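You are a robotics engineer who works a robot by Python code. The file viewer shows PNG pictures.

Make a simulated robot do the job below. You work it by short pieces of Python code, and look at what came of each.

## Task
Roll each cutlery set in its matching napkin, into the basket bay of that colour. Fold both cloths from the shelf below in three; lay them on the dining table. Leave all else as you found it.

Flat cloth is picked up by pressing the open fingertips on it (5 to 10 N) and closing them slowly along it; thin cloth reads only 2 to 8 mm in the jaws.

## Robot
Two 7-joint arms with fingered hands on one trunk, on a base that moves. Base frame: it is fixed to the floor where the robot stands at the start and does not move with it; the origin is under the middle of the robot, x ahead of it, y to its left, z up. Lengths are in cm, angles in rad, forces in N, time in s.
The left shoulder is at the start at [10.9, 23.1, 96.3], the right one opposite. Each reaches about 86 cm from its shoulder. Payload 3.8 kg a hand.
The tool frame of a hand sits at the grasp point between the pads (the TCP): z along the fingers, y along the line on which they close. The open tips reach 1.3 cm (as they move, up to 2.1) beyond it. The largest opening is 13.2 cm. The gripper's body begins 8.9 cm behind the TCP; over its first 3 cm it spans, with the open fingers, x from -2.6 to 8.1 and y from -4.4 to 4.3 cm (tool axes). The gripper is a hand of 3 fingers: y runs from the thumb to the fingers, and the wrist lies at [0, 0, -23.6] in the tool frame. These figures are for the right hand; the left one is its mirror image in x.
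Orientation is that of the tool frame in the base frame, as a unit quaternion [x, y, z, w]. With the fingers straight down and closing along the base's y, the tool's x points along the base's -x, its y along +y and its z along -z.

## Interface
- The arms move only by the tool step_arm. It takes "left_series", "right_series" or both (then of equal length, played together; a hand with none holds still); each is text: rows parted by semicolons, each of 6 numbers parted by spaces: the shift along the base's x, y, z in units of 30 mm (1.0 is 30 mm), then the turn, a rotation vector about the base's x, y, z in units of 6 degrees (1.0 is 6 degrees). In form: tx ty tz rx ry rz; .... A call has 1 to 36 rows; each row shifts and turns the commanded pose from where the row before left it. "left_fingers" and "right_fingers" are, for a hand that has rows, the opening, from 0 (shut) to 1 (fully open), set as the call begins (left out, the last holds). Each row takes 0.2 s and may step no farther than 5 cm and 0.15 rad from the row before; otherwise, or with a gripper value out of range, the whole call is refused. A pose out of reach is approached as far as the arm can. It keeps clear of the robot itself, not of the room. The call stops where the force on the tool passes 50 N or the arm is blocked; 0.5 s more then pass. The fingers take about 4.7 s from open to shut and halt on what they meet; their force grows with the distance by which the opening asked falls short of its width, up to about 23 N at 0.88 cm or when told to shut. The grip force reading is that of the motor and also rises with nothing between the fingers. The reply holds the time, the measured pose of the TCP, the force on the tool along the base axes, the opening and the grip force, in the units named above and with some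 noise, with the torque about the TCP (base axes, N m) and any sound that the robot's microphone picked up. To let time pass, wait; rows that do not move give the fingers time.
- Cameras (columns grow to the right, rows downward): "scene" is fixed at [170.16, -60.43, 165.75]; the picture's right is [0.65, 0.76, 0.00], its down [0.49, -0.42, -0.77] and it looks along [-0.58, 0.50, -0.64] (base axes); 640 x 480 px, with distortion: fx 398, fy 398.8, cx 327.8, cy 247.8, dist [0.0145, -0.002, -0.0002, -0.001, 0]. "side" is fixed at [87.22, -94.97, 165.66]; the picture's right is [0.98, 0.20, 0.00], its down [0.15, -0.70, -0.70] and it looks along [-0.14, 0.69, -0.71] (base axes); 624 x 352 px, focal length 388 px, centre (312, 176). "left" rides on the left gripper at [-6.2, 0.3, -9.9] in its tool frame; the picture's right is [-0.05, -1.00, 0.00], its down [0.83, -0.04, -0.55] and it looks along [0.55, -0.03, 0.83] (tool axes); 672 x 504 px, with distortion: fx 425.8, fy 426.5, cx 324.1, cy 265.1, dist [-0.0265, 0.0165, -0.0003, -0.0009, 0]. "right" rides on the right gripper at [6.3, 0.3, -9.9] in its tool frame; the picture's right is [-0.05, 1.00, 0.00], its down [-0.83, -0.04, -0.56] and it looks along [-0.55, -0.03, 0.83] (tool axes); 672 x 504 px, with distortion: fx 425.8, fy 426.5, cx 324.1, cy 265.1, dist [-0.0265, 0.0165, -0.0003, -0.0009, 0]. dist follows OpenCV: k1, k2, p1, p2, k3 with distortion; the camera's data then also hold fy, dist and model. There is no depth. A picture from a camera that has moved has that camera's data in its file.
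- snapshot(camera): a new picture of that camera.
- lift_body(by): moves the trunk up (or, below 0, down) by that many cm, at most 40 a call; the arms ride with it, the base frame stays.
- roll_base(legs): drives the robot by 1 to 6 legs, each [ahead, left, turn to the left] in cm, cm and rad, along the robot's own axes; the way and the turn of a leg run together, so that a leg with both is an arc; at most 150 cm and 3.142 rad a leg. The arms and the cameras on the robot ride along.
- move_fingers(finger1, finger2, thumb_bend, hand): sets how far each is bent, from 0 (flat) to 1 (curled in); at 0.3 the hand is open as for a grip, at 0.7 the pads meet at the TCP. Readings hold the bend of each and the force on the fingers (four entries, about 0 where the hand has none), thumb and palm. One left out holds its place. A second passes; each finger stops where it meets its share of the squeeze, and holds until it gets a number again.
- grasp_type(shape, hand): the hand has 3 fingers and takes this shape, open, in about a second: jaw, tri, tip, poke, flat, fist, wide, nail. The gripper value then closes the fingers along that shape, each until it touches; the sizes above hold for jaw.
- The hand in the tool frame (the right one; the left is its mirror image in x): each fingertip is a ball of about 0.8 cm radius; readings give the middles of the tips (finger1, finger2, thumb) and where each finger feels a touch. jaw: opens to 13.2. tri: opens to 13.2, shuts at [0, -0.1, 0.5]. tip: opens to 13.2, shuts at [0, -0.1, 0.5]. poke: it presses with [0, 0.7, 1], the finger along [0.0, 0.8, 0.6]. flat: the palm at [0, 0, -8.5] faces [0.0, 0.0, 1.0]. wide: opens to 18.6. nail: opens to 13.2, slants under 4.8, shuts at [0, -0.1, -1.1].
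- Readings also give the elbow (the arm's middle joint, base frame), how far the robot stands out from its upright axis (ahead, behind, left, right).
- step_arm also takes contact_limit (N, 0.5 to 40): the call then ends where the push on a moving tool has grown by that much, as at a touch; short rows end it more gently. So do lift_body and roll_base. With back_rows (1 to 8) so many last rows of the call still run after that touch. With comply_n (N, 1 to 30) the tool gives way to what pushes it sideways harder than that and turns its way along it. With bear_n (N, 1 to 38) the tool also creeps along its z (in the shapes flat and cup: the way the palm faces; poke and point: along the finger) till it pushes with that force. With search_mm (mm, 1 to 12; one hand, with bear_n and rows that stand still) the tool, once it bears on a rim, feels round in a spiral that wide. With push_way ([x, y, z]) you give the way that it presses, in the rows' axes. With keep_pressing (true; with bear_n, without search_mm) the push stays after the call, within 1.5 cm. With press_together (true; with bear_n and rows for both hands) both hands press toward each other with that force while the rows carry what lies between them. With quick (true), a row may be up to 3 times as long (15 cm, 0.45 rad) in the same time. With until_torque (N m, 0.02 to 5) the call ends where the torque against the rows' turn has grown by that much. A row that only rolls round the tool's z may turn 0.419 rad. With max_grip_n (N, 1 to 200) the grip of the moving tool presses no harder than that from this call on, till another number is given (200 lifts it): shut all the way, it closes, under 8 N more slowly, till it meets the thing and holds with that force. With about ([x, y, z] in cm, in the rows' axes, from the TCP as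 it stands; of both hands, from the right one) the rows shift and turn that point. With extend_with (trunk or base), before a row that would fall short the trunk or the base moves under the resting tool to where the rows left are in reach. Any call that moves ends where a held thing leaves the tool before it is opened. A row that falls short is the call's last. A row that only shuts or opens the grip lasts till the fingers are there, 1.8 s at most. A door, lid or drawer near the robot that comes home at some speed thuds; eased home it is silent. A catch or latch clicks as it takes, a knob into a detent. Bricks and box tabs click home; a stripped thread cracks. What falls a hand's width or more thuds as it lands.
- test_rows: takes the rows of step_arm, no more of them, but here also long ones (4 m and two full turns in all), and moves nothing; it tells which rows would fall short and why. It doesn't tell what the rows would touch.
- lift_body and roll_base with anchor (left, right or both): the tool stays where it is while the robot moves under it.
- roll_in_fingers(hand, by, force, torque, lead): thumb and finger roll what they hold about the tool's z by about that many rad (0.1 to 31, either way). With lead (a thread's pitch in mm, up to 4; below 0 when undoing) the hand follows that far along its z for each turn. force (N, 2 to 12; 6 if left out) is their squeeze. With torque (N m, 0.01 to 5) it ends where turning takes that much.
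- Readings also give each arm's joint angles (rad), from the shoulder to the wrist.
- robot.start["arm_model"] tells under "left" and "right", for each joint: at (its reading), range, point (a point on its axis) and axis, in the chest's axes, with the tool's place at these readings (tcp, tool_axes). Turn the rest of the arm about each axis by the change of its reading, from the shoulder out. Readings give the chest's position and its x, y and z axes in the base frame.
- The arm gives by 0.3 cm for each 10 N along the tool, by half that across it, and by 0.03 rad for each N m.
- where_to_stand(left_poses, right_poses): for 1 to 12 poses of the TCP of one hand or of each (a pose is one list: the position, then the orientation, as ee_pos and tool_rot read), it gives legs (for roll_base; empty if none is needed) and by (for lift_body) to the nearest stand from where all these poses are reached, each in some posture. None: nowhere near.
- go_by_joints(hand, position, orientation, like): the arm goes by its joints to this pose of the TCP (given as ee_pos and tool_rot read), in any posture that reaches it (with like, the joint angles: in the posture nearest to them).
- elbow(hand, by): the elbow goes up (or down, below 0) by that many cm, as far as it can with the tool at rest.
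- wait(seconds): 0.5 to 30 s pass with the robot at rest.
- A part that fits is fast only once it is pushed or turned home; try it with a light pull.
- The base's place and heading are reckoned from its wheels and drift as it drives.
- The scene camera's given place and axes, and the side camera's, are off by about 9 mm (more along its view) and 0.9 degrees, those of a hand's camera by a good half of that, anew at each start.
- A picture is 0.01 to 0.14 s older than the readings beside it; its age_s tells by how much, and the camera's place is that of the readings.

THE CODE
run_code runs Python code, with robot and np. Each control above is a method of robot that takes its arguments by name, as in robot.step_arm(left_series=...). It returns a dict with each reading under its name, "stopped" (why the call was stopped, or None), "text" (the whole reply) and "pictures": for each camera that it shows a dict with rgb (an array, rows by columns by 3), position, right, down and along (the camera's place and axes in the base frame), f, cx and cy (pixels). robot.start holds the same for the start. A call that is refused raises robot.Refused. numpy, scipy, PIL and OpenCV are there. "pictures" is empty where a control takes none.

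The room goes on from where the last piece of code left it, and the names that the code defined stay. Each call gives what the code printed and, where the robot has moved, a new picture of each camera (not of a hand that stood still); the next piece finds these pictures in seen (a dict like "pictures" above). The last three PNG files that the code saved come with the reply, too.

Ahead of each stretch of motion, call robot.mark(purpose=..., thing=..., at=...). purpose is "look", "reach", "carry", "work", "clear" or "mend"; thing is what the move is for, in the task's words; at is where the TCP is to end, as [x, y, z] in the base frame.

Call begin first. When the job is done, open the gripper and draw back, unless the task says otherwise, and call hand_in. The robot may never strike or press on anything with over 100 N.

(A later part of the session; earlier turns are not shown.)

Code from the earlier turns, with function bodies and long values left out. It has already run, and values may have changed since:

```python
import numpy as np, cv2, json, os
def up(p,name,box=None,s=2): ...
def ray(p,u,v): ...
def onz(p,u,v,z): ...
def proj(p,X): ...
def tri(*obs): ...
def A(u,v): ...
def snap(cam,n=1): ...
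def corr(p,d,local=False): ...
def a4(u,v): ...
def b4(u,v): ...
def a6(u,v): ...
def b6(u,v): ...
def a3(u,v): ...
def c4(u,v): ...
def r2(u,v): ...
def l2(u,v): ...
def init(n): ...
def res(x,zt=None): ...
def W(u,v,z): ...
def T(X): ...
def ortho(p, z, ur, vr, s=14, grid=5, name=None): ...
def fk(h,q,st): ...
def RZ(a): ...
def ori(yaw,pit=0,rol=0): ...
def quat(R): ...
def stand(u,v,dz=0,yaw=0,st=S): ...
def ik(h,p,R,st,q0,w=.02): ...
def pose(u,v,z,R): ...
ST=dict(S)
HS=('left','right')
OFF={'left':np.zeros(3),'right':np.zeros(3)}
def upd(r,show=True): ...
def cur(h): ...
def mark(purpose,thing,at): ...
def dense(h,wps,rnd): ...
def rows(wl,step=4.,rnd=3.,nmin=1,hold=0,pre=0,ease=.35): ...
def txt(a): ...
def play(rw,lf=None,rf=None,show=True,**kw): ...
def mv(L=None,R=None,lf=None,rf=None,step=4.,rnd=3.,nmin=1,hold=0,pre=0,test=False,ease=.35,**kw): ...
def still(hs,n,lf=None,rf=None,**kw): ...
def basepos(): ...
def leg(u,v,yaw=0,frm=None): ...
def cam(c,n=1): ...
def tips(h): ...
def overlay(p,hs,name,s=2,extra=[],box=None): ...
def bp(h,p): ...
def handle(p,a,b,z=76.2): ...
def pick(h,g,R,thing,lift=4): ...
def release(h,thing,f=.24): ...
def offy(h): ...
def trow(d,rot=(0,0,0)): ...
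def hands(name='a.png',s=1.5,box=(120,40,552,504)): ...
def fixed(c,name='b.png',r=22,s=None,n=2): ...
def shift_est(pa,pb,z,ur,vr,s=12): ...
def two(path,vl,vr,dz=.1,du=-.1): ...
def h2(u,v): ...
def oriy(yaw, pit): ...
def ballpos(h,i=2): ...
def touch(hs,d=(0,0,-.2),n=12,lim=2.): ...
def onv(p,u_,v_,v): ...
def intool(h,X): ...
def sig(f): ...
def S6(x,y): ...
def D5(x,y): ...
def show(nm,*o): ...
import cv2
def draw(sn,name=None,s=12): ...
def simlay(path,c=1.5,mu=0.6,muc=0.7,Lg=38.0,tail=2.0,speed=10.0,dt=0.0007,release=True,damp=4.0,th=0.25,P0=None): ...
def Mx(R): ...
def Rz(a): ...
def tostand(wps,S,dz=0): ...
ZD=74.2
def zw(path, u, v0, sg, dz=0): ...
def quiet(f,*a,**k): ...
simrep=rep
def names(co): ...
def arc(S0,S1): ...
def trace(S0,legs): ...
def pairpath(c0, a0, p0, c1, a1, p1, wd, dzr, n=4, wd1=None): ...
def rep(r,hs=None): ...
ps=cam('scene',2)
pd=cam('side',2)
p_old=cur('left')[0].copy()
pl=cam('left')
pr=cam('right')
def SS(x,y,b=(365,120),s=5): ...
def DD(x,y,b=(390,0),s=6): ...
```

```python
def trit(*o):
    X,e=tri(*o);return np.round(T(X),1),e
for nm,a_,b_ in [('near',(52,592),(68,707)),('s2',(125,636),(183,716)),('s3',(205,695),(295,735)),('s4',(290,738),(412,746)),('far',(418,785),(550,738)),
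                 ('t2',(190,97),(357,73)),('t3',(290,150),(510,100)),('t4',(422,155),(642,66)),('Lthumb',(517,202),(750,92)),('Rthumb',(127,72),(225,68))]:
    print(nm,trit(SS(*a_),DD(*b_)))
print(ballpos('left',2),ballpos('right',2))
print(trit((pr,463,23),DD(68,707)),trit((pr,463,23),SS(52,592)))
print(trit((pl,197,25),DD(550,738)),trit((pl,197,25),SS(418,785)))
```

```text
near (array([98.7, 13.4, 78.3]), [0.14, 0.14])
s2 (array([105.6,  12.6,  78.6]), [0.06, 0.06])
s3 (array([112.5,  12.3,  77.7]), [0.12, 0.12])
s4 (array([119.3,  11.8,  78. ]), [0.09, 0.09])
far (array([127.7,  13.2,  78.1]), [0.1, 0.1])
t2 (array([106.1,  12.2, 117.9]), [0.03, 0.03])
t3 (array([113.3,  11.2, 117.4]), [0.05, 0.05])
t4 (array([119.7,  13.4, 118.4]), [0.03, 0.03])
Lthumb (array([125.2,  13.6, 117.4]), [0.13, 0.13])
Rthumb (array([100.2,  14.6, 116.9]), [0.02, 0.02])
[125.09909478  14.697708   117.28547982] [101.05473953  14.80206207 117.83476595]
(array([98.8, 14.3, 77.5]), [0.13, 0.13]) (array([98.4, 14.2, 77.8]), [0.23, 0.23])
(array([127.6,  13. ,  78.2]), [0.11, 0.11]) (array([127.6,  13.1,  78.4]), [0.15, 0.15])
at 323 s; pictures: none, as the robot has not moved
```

```python
ims=[]
ZP=[(0,43,22),(0.3,40,22),(2,38.6,22),(9,33.5,22),(15.7,28.7,22),(14,26.2,20),(6,21.5,15),(-1.5,16.8,12),(-1.5,12.3,15),(5,7.5,28),(12,3.3,40)]
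for c,mu in ((1.0,0.4),(1.4,0.6),(1.8,0.8)):
    sn=simlay(ZP,c=c,mu=mu,Lg=39.5,tail=2.0);print(c,simrep(sn[-1]),'|',simrep(sn[6]));ims.append(draw(sn))
cv2.imwrite('a.png',np.hstack(ims))
```

```text
1.0 tail -0.4 fold1 13.4 (s14) fold2 0.8 (s27) end 14.9  hmax 1.2 | tail -0.8 fold1 13.1 (s14) fold2 -1.5 (s40) end -0.4  hmax 18.3
1.4 tail 0.1 fold1 13.0 (s13) fold2 0.5 (s27) end 14.5  hmax 1.6 | tail -0.0 fold1 12.8 (s13) fold2 -1.5 (s40) end -1.0  hmax 18.7
1.8 tail 0.0 fold1 12.8 (s13) fold2 0.4 (s26) end 14.6  hmax 2.0 | tail -0.1 fold1 12.3 (s13) fold2 -1.5 (s40) end -1.0  hmax 18.7
at 323 s; pictures: a.png
```

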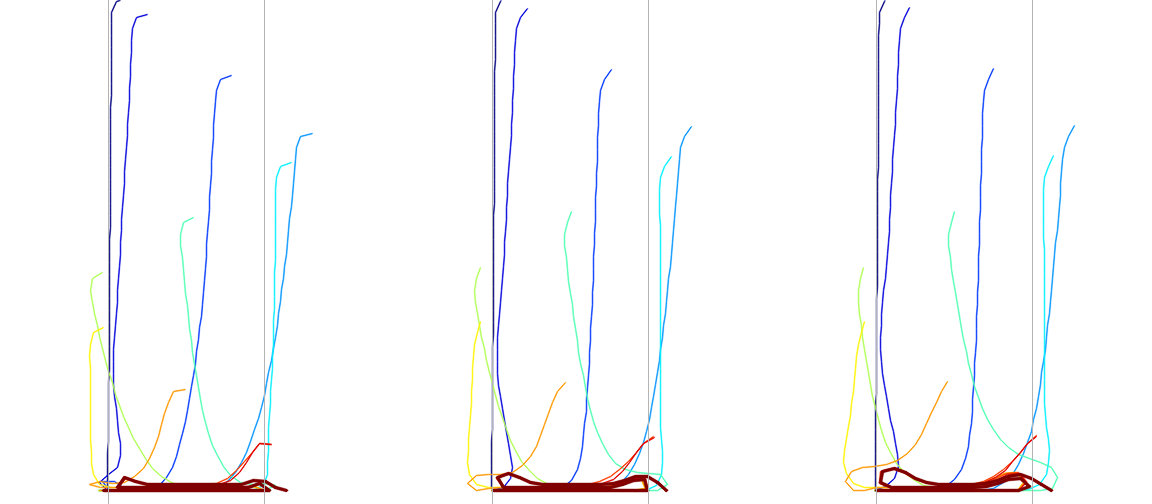

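```python
V0=17.3;UL=127.8;UR=103.2
L=zw(ZP,UL,V0,1,-0.2);R=zw(ZP,UR,V0,1,0.2)
print(quiet(mv,L=L,R=R,step=3,rnd=1,test=True))
```

```text
31 every row is in reach
at 323 s; pictures: scene, side
```

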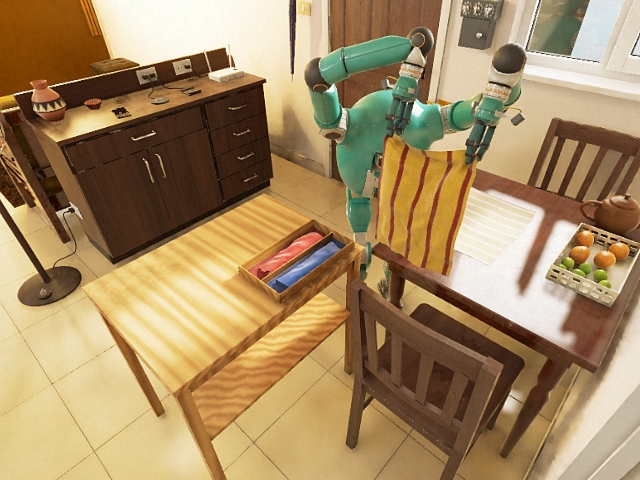

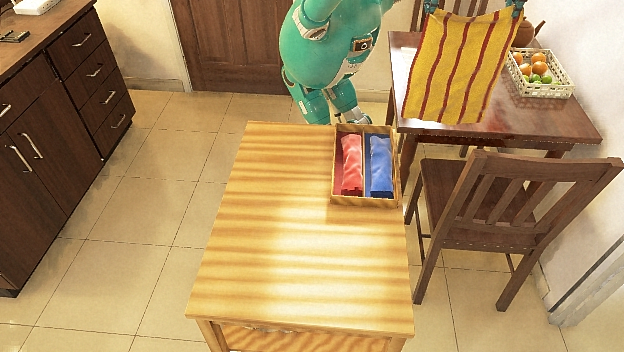

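```python
Z1=[(0,42.3,22),(0.6,40,22),(2.4,38.6,22),(9,33.6,22),(15.7,28.7,22)]
mark('work','yellow cloth',(UL,V0+15.7,ZD+28.5))
r=mv(L=zw(Z1,UL,V0,1,-0.2),R=zw(Z1,UR,V0,1,0.2),step=1.5,rnd=0.8)
def look(ur=(92,140),vr=(5,42),z=74.5,c=(116,22,82),rr=24):
    global ps,pd,pl,pr
    ps=cam('scene',2);pd=cam('side',2);pl=cam('left');pr=cam('right')
    from PIL import Image as I_
    ims=[]
    for p in (pl,pr,ps,pd):
        ortho(p,z,ur,vr,s=11,grid=5,name='tmp.png');ims.append(np.array(I_.open('tmp.png').convert('RGB')))
    I_.fromarray(np.hstack(ims)).save('a.png')
    fixed(c,'b.png',rr)
    hands('c.png',1.2,(0,0,672,504))
look()
```

```text
t 328.3 stopped: None {}
  l [127.76  33.01 102.66] F [0.2 0.2 0.1] gap 0.0 grip 22.7 ff [0.1, 0.0, 0.0, 0.0, 0.0, 0.0] q [ 1.97  1.36 -0.85  1.72 -1.33  1.62  0.06]
  r [103.26  33.   103.16] F [-0.8  0.4  0.6] gap 0.0 grip 22.9 ff [0.0, 0.0, 0.1, 0.0, 0.0, 0.1] q [ 2.83  0.54 -1.53  1.72 -1.05  1.71  2.52]
at 329 s; pictures: scene, right, left, side, a.png, b.png, c.png
```

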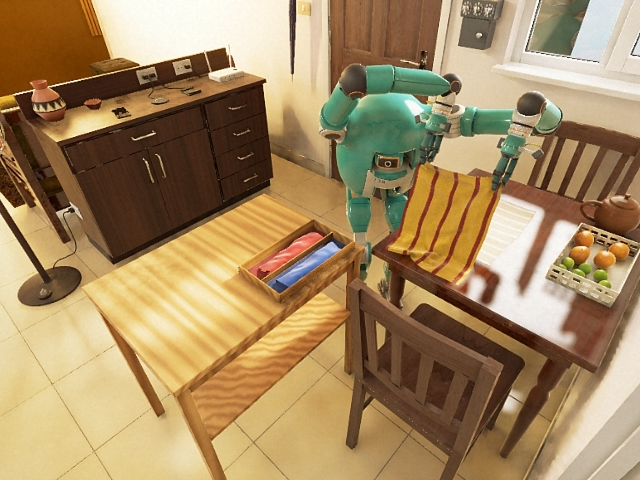

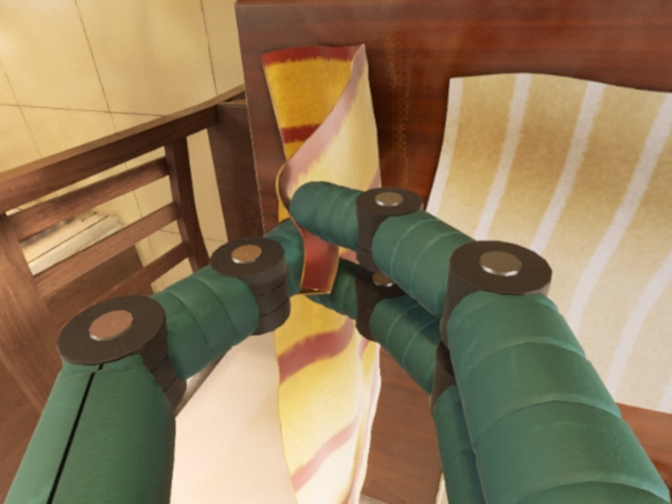

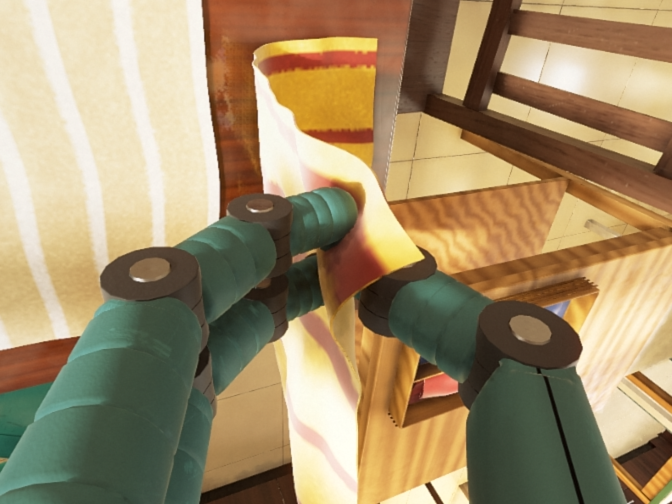

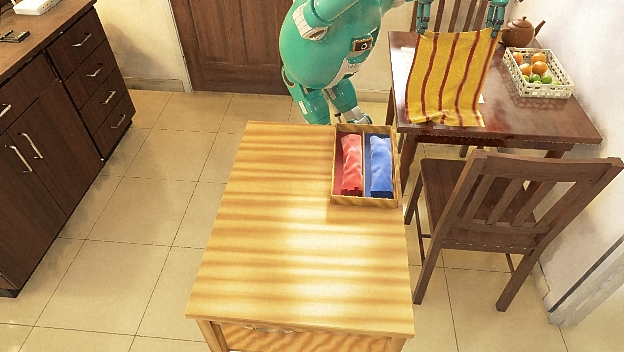

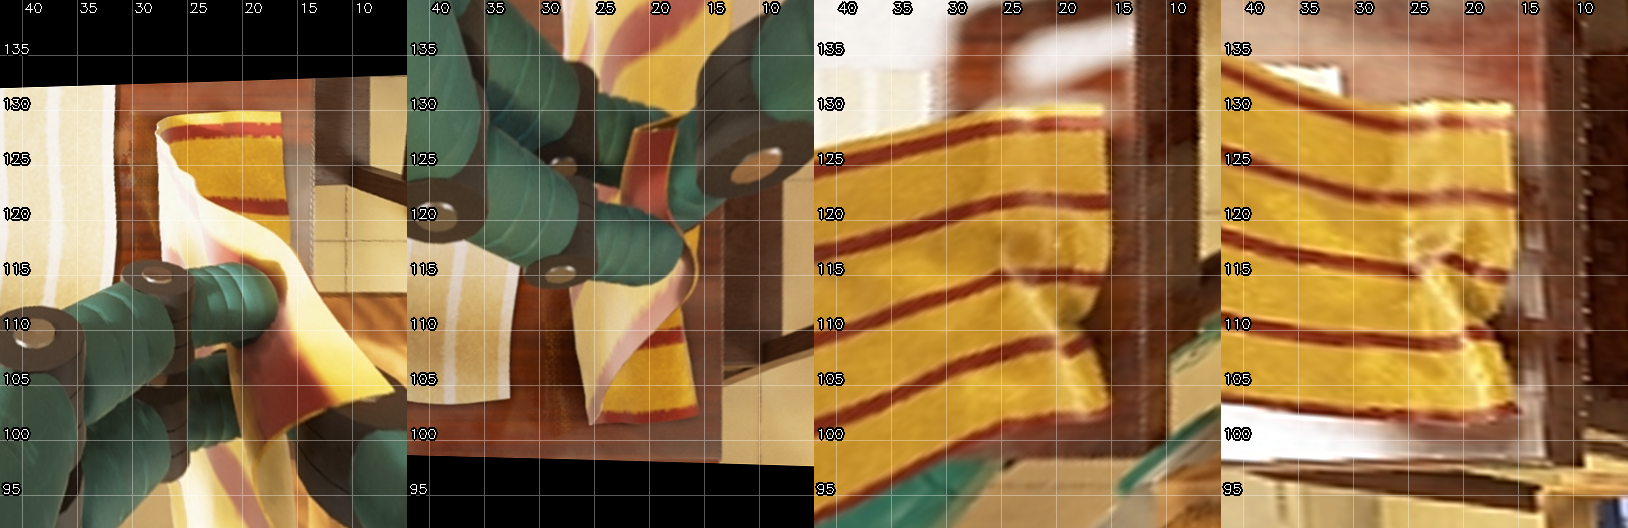

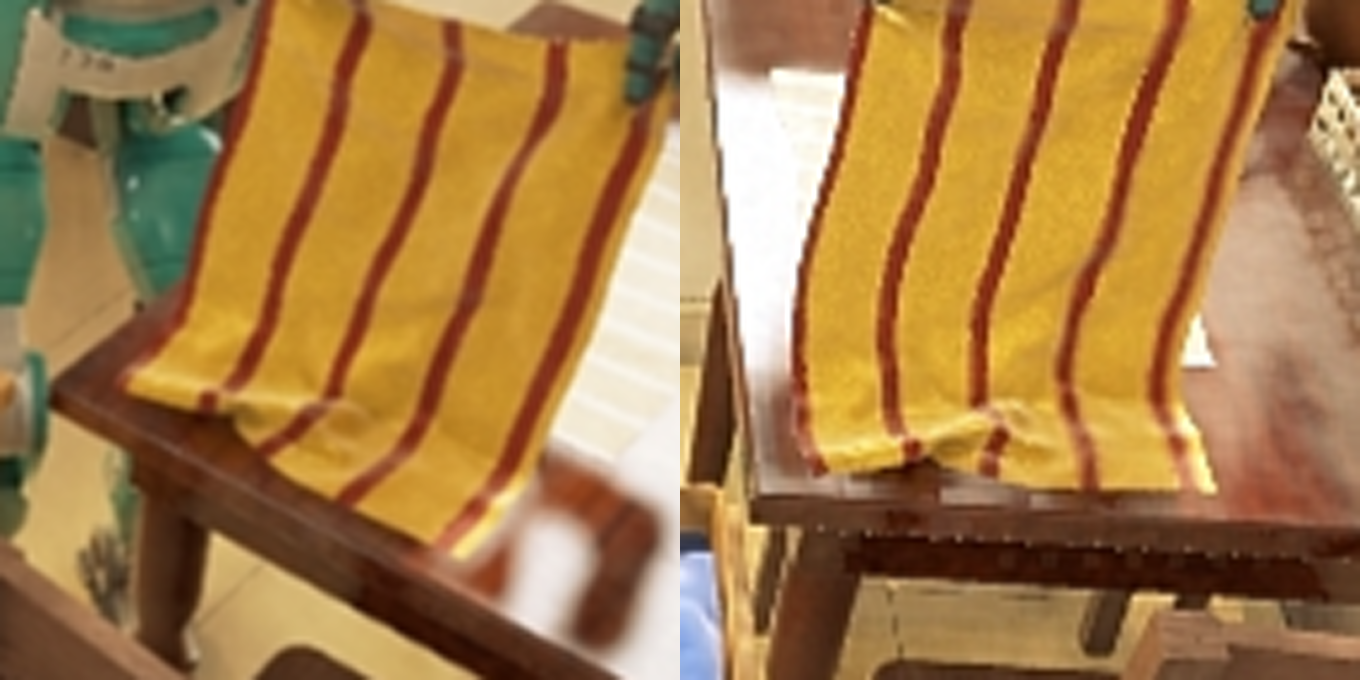

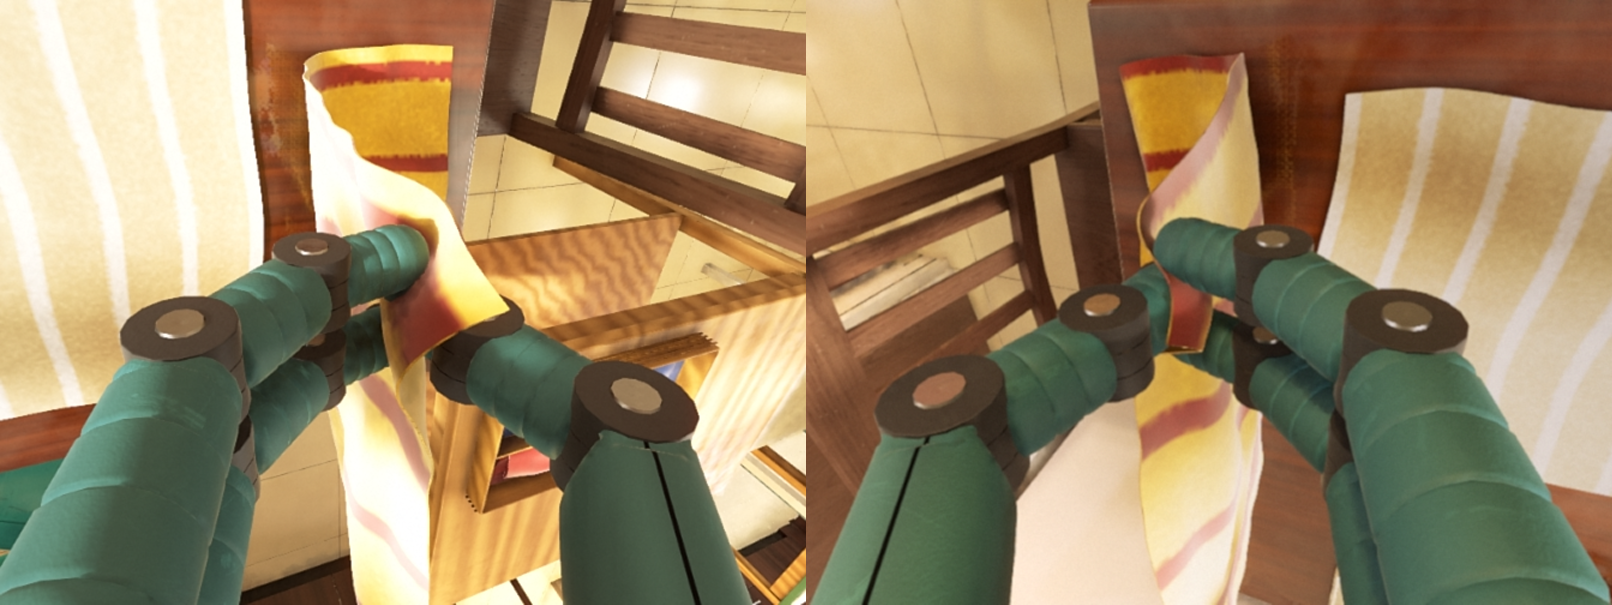

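```python
ps=cam('scene',4);pd=cam('side',4)
up(ps,'a.png',(380,215,490,295),10)
up(pd,'b.png',(395,85,495,135),11)
```

```text
at 329 s; pictures: a.png, b.png
```

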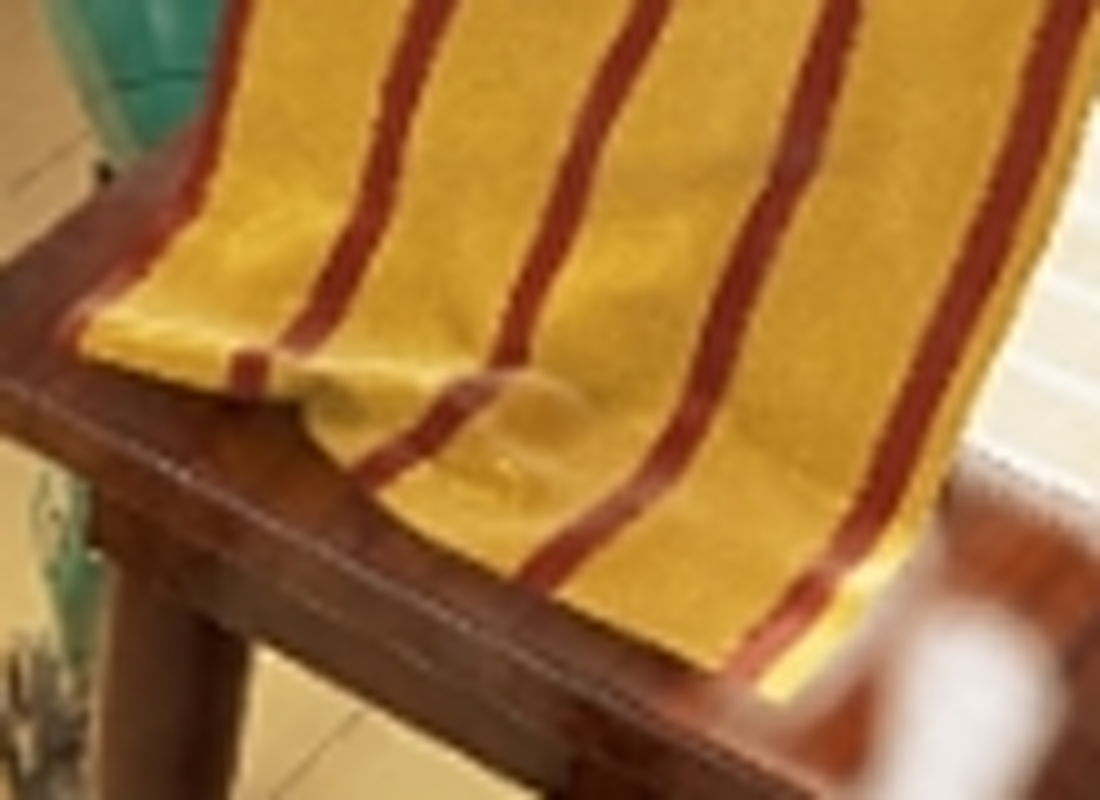

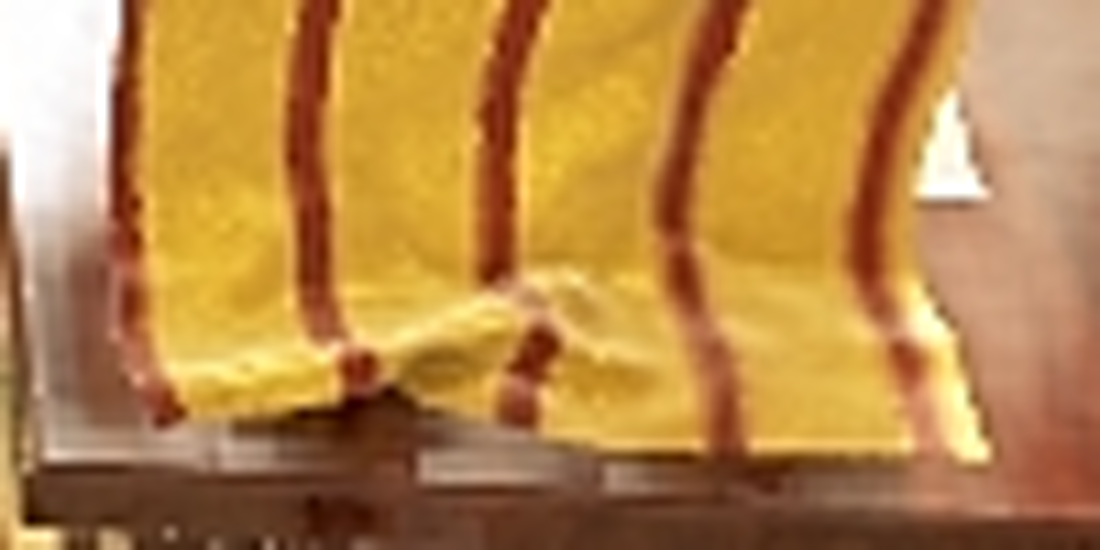

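```python
Z1b=[(19.8,28.9,22)]
L=zw(Z1b,UL,V0,1,-0.2);R=zw(Z1b,UR,V0,1,0.2)
t_=quiet(mv,L=L,R=R,step=1.2,test=True);print(t_)
if 'every row' in t_:
    mark('work','yellow cloth',L[-1][0])
    r=mv(L=L,R=R,step=1.2)
    look()
```

```text
5 every row is in reach
t 330.5 stopped: None {}
  l [127.87  37.07 102.98] F [-0.2  0.2  0.3] gap 0.0 grip 22.5 ff [0.0, 0.0, 0.0, 0.1, 0.0, 0.1] q [ 1.92  1.49 -0.81  1.81 -1.29  1.62  0.05]
  r [103.21  37.13 103.26] F [-0.8  0.2  1. ] gap 0.0 grip 22.9 ff [0.0, 0.0, 0.0, 0.0, 0.1, 0.0] q [ 2.87  0.44 -1.51  1.66 -1.01  1.71  2.58]
at 331 s; pictures: scene, right, left, side, a.png, b.png, c.png
```

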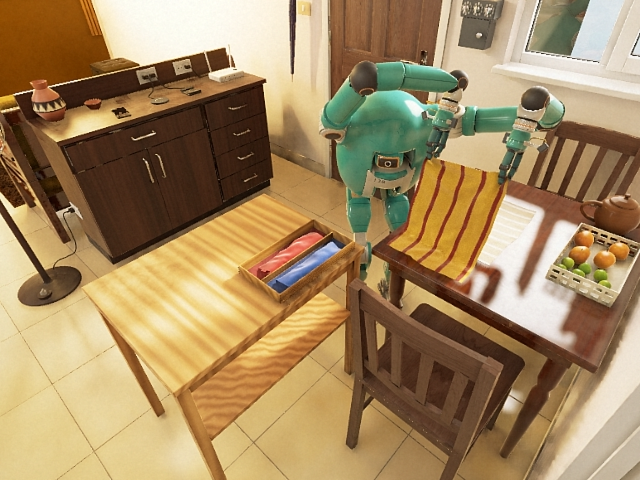

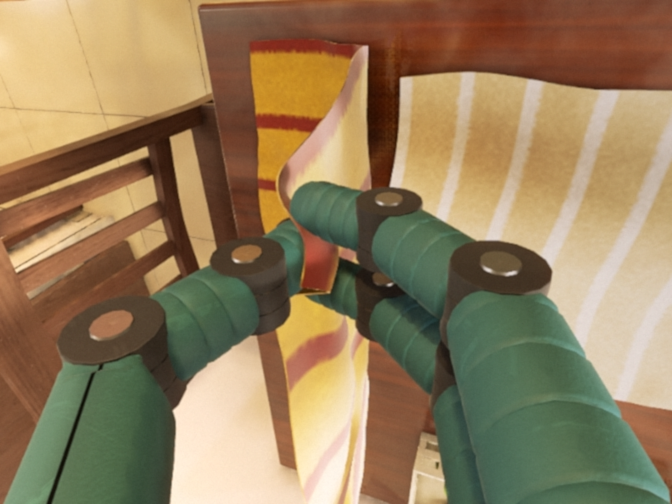

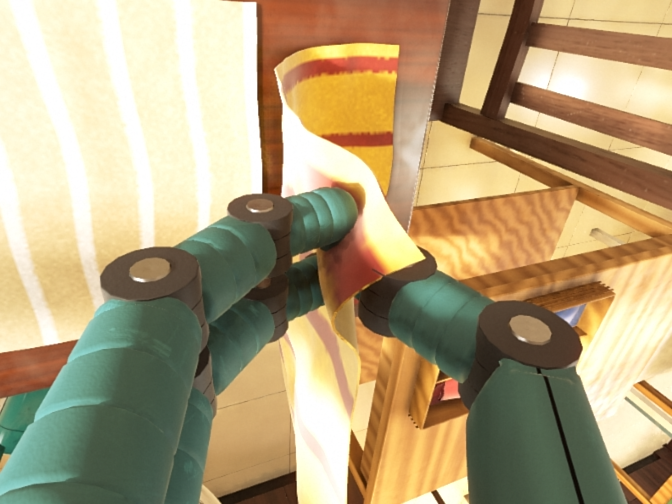

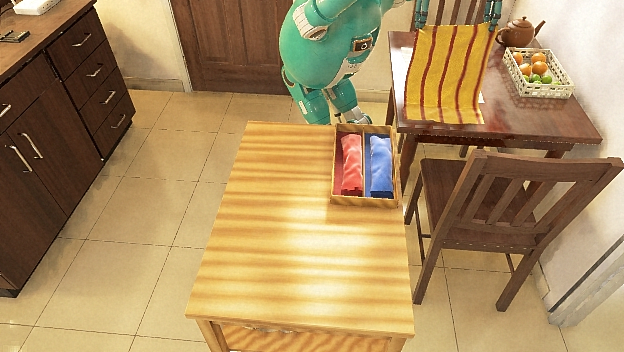

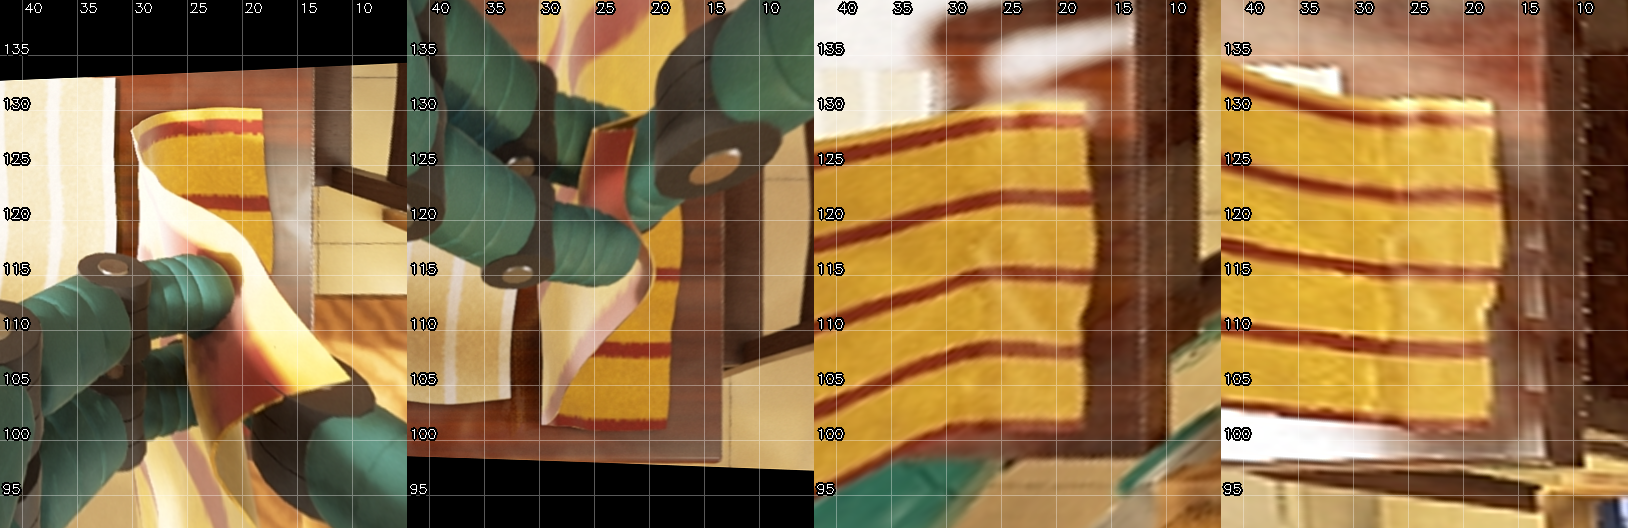

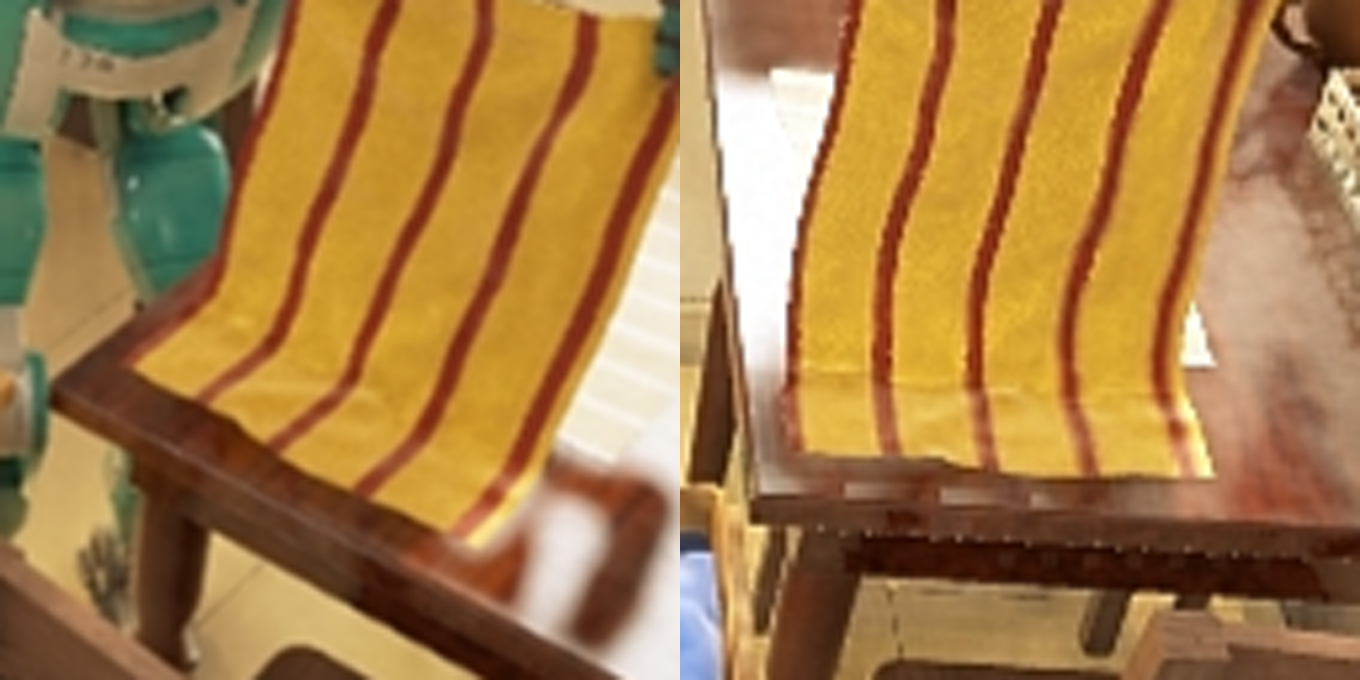

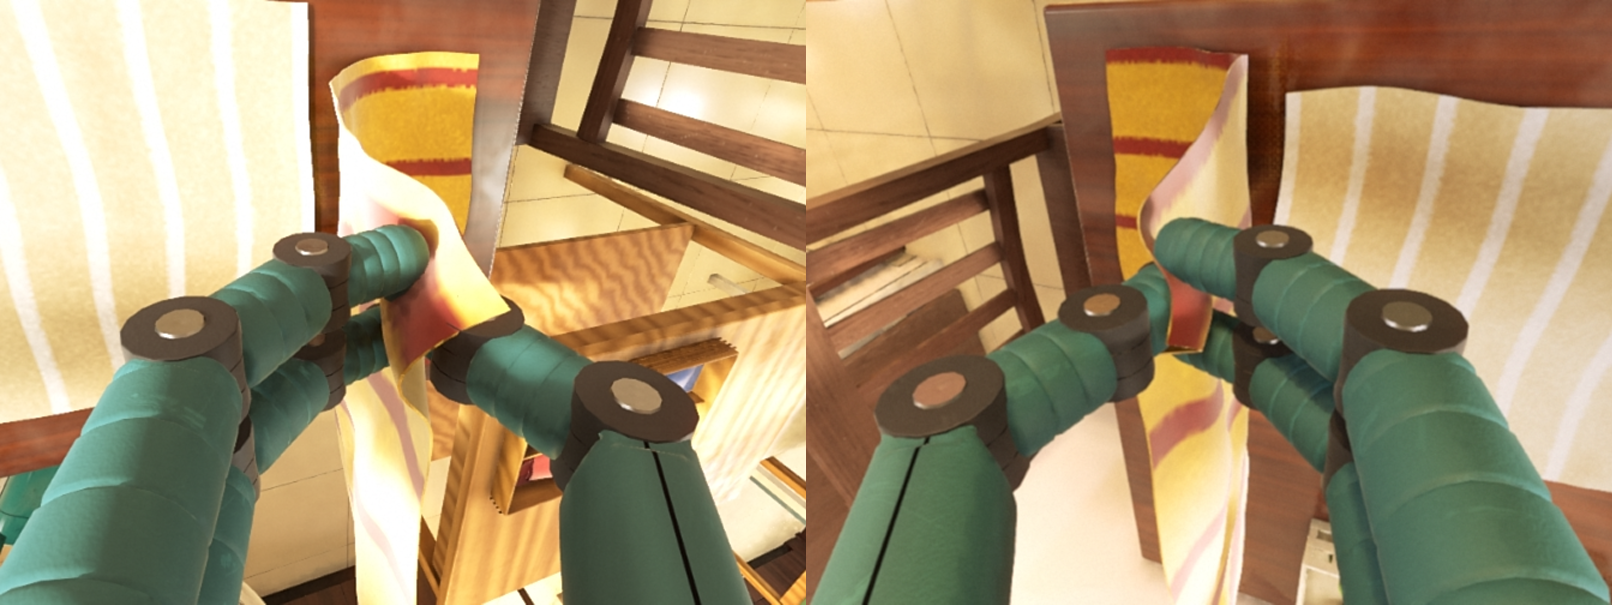

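```python
V0=19.8
Z2=[(15.5,27.3,22),(13.6,26.3,20),(6,21.7,15),(-1.5,16.8,12)]
L=zw(Z2,UL,V0,1,-0.2);R=zw(Z2,UR,V0,1,0.2)
t_=quiet(mv,L=L,R=R,step=1.6,rnd=0.8,test=True);print(t_)
if 'every row' in t_:
    mark('work','yellow cloth',L[-1][0])
    r=mv(L=L,R=R,step=1.6,rnd=0.8)
    look()
```

```text
19 every row is in reach
t 335.3 stopped: None {}
  l [127.79  18.35  90.77] F [-0.2  0.4  0. ] gap 0.0 grip 22.8 ff [0.0, 0.0, 0.0, 0.0, 0.1, 0.0] q [ 2.    0.84 -1.06  1.23 -1.6   1.59 -0.01]
  r [103.14  18.28  91.15] F [-0.5  0.6  0.4] gap 0.0 grip 23.6 ff [0.1, 0.0, 0.1, 0.0, 0.0, 0.1] q [ 2.51  0.89 -1.68  1.9  -1.3   1.46  2.3 ]
at 335 s; pictures: scene, right, left, side, a.png, b.png, c.png
```

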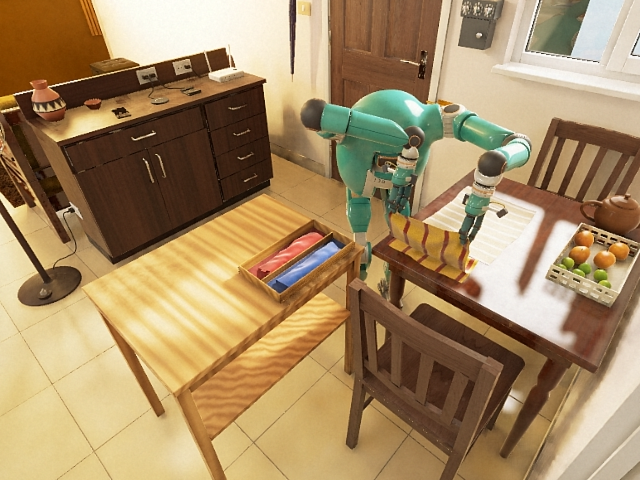

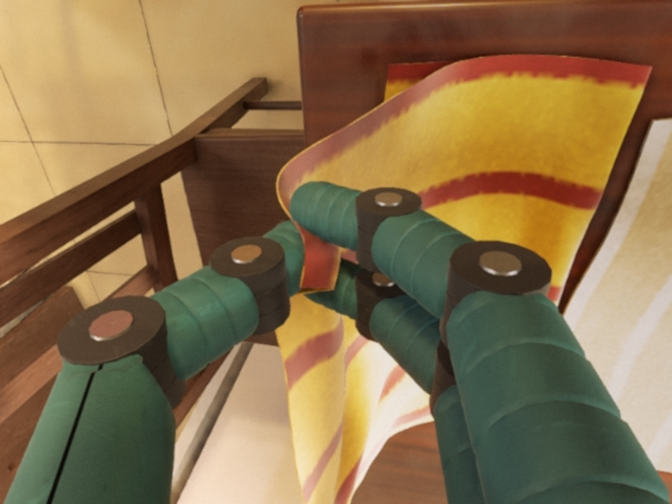

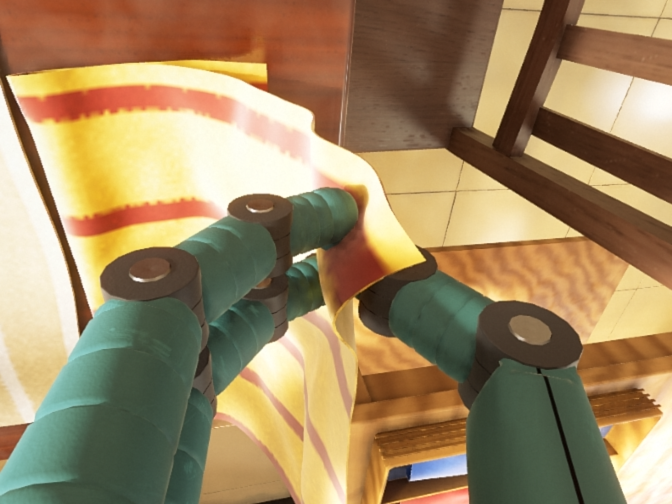

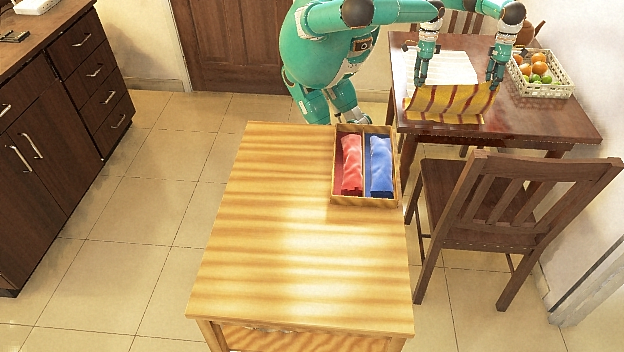

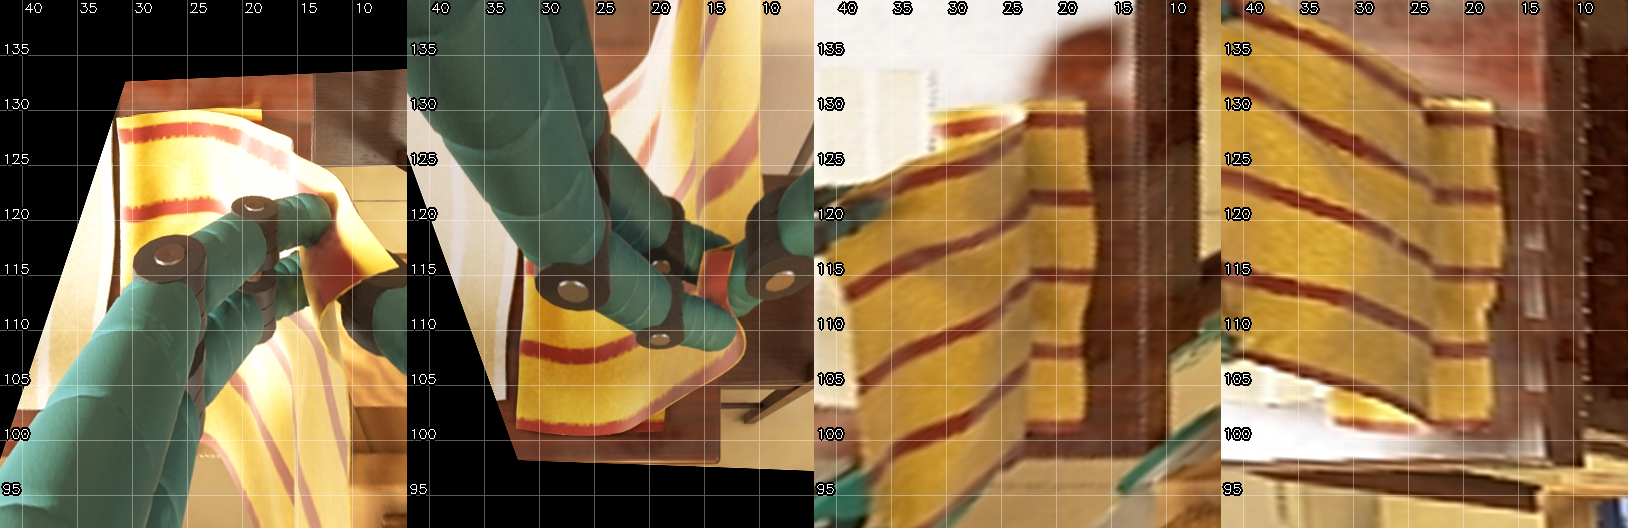

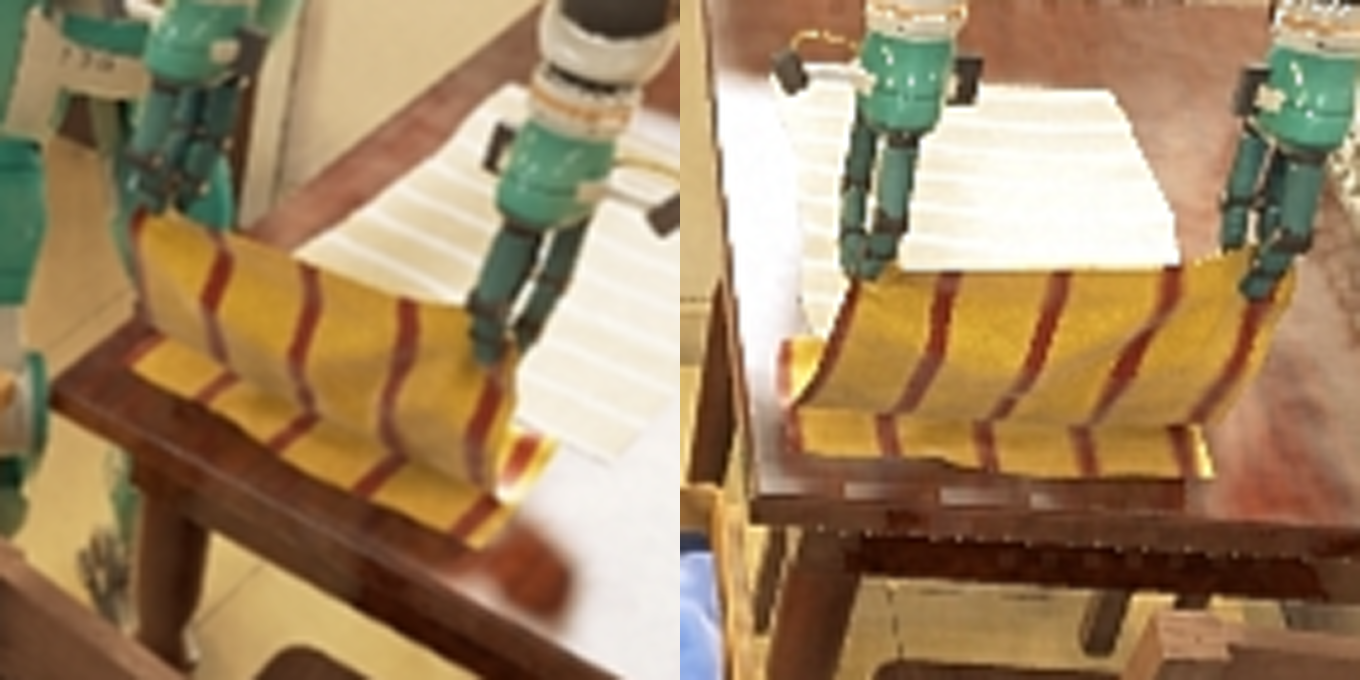

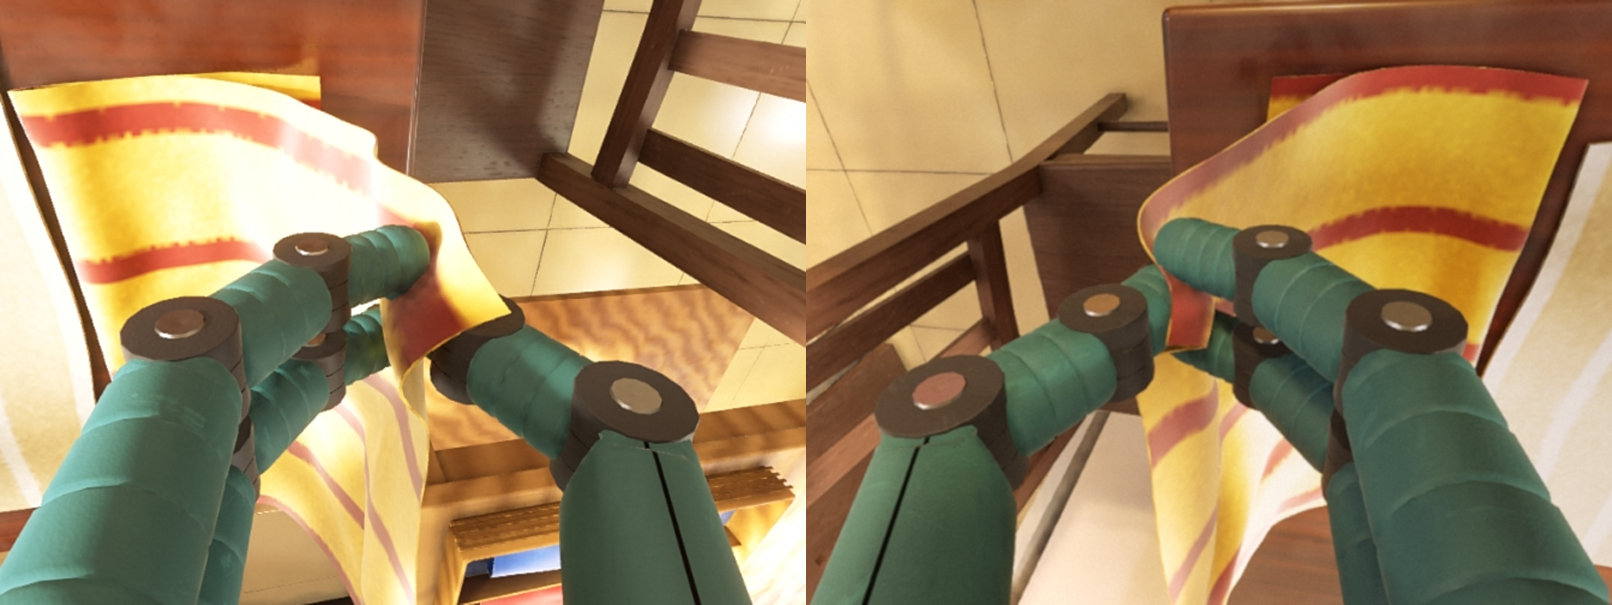

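```python
base=[(0,43,22),(0.3,40,22),(2,38.6,22),(9,33.5,22),(15.7,28.7,22),(13.6,26.3,20),(6,21.7,15),(-1.5,16.8,12)]
ims=[]
for c in (1.0,1.3):
    P0=simlay(base,c=c,mu=0.4,Lg=39.5,tail=2.0,release=False)[-1]
    for tail_ in ([(-2.2,13.5,15),(-1.2,11.3,20),(4.5,7.2,30),(10,3.3,42)],[(-2.5,13,15),(-1.5,10.8,20),(4,6.6,30),(9.5,3.0,42)]):
        sn=simlay([base[-1]]+tail_,c=c,mu=0.4,Lg=39.5,tail=2.0,P0=P0);print(c,simrep(sn[-2]),'|',simrep(sn[-1]));ims.append(draw(sn)[250:])
cv2.imwrite('a.png',np.hstack(ims))
```

```text
1.0 tail -0.4 fold1 13.4 (s14) fold2 -0.3 (s28) end 11.6  hmax 4.0 | tail -0.5 fold1 13.4 (s14) fold2 -0.4 (s28) end 13.2  hmax 1.0
1.0 tail -0.5 fold1 13.3 (s14) fold2 -0.3 (s28) end 11.1  hmax 3.7 | tail -0.5 fold1 13.3 (s14) fold2 -0.4 (s28) end 12.6  hmax 1.3
1.3 tail 0.2 fold1 13.0 (s13) fold2 -0.4 (s28) end 11.5  hmax 4.5 | tail 0.1 fold1 13.0 (s13) fold2 -0.6 (s28) end 13.0  hmax 1.4
1.3 tail 0.1 fold1 13.0 (s13) fold2 -1.0 (s28) end 11.0  hmax 4.2 | tail 0.1 fold1 13.0 (s13) fold2 -1.1 (s28) end 12.4  hmax 1.4
at 335 s; pictures: a.png
```

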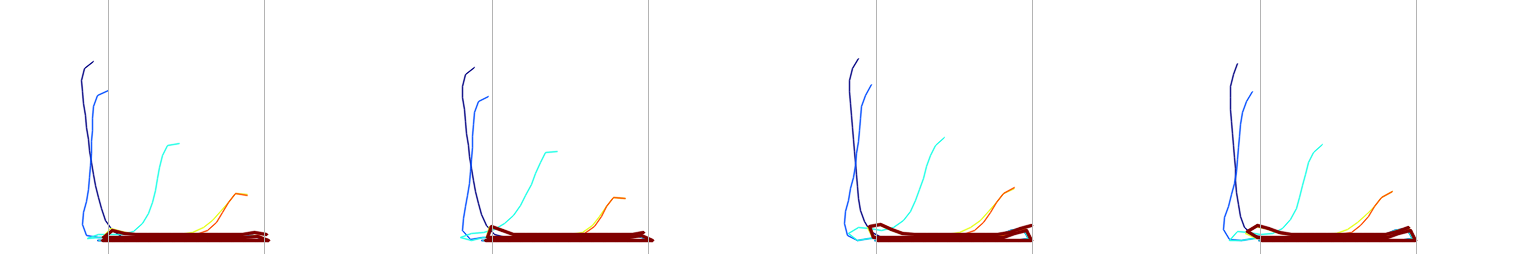

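```python
Z3=[(17.5,13.5,15),(18.4,11.3,20),(23.5,7.2,30),(28.3,3.8,42)]
L=zw(Z3,UL,0,1,-0.1);R=zw(Z3,UR,0,1,0.1)
t_=quiet(mv,L=L,R=R,step=1.4,rnd=0.8,test=True);print(t_)
if 'every row' in t_:
    mark('work','yellow cloth',L[-1][0])
    r=mv(L=L,R=R,step=1.4,rnd=0.8)
    look()
```

```text
19 every row is in reach
t 339.6 stopped: None {}
  l [127.78  28.29  77.88] F [-0.1  0.1 -0.1] gap 0.0 grip 23.2 ff [0.1, 0.1, 0.0, 0.1, 0.0, 0.0] q [ 1.34  1.35 -0.94  1.92 -1.78  0.73  0.08]
  r [103.26  28.32  78.16] F [-0.9  1.   1.2] gap 0.0 grip 23.1 ff [0.0, 0.0, 0.0, 0.0, 0.1, 0.0] q [ 2.47  0.18 -1.89  1.83 -1.56  1.61  2.92]
at 340 s; pictures: scene, right, left, side, a.png, b.png, c.png
```

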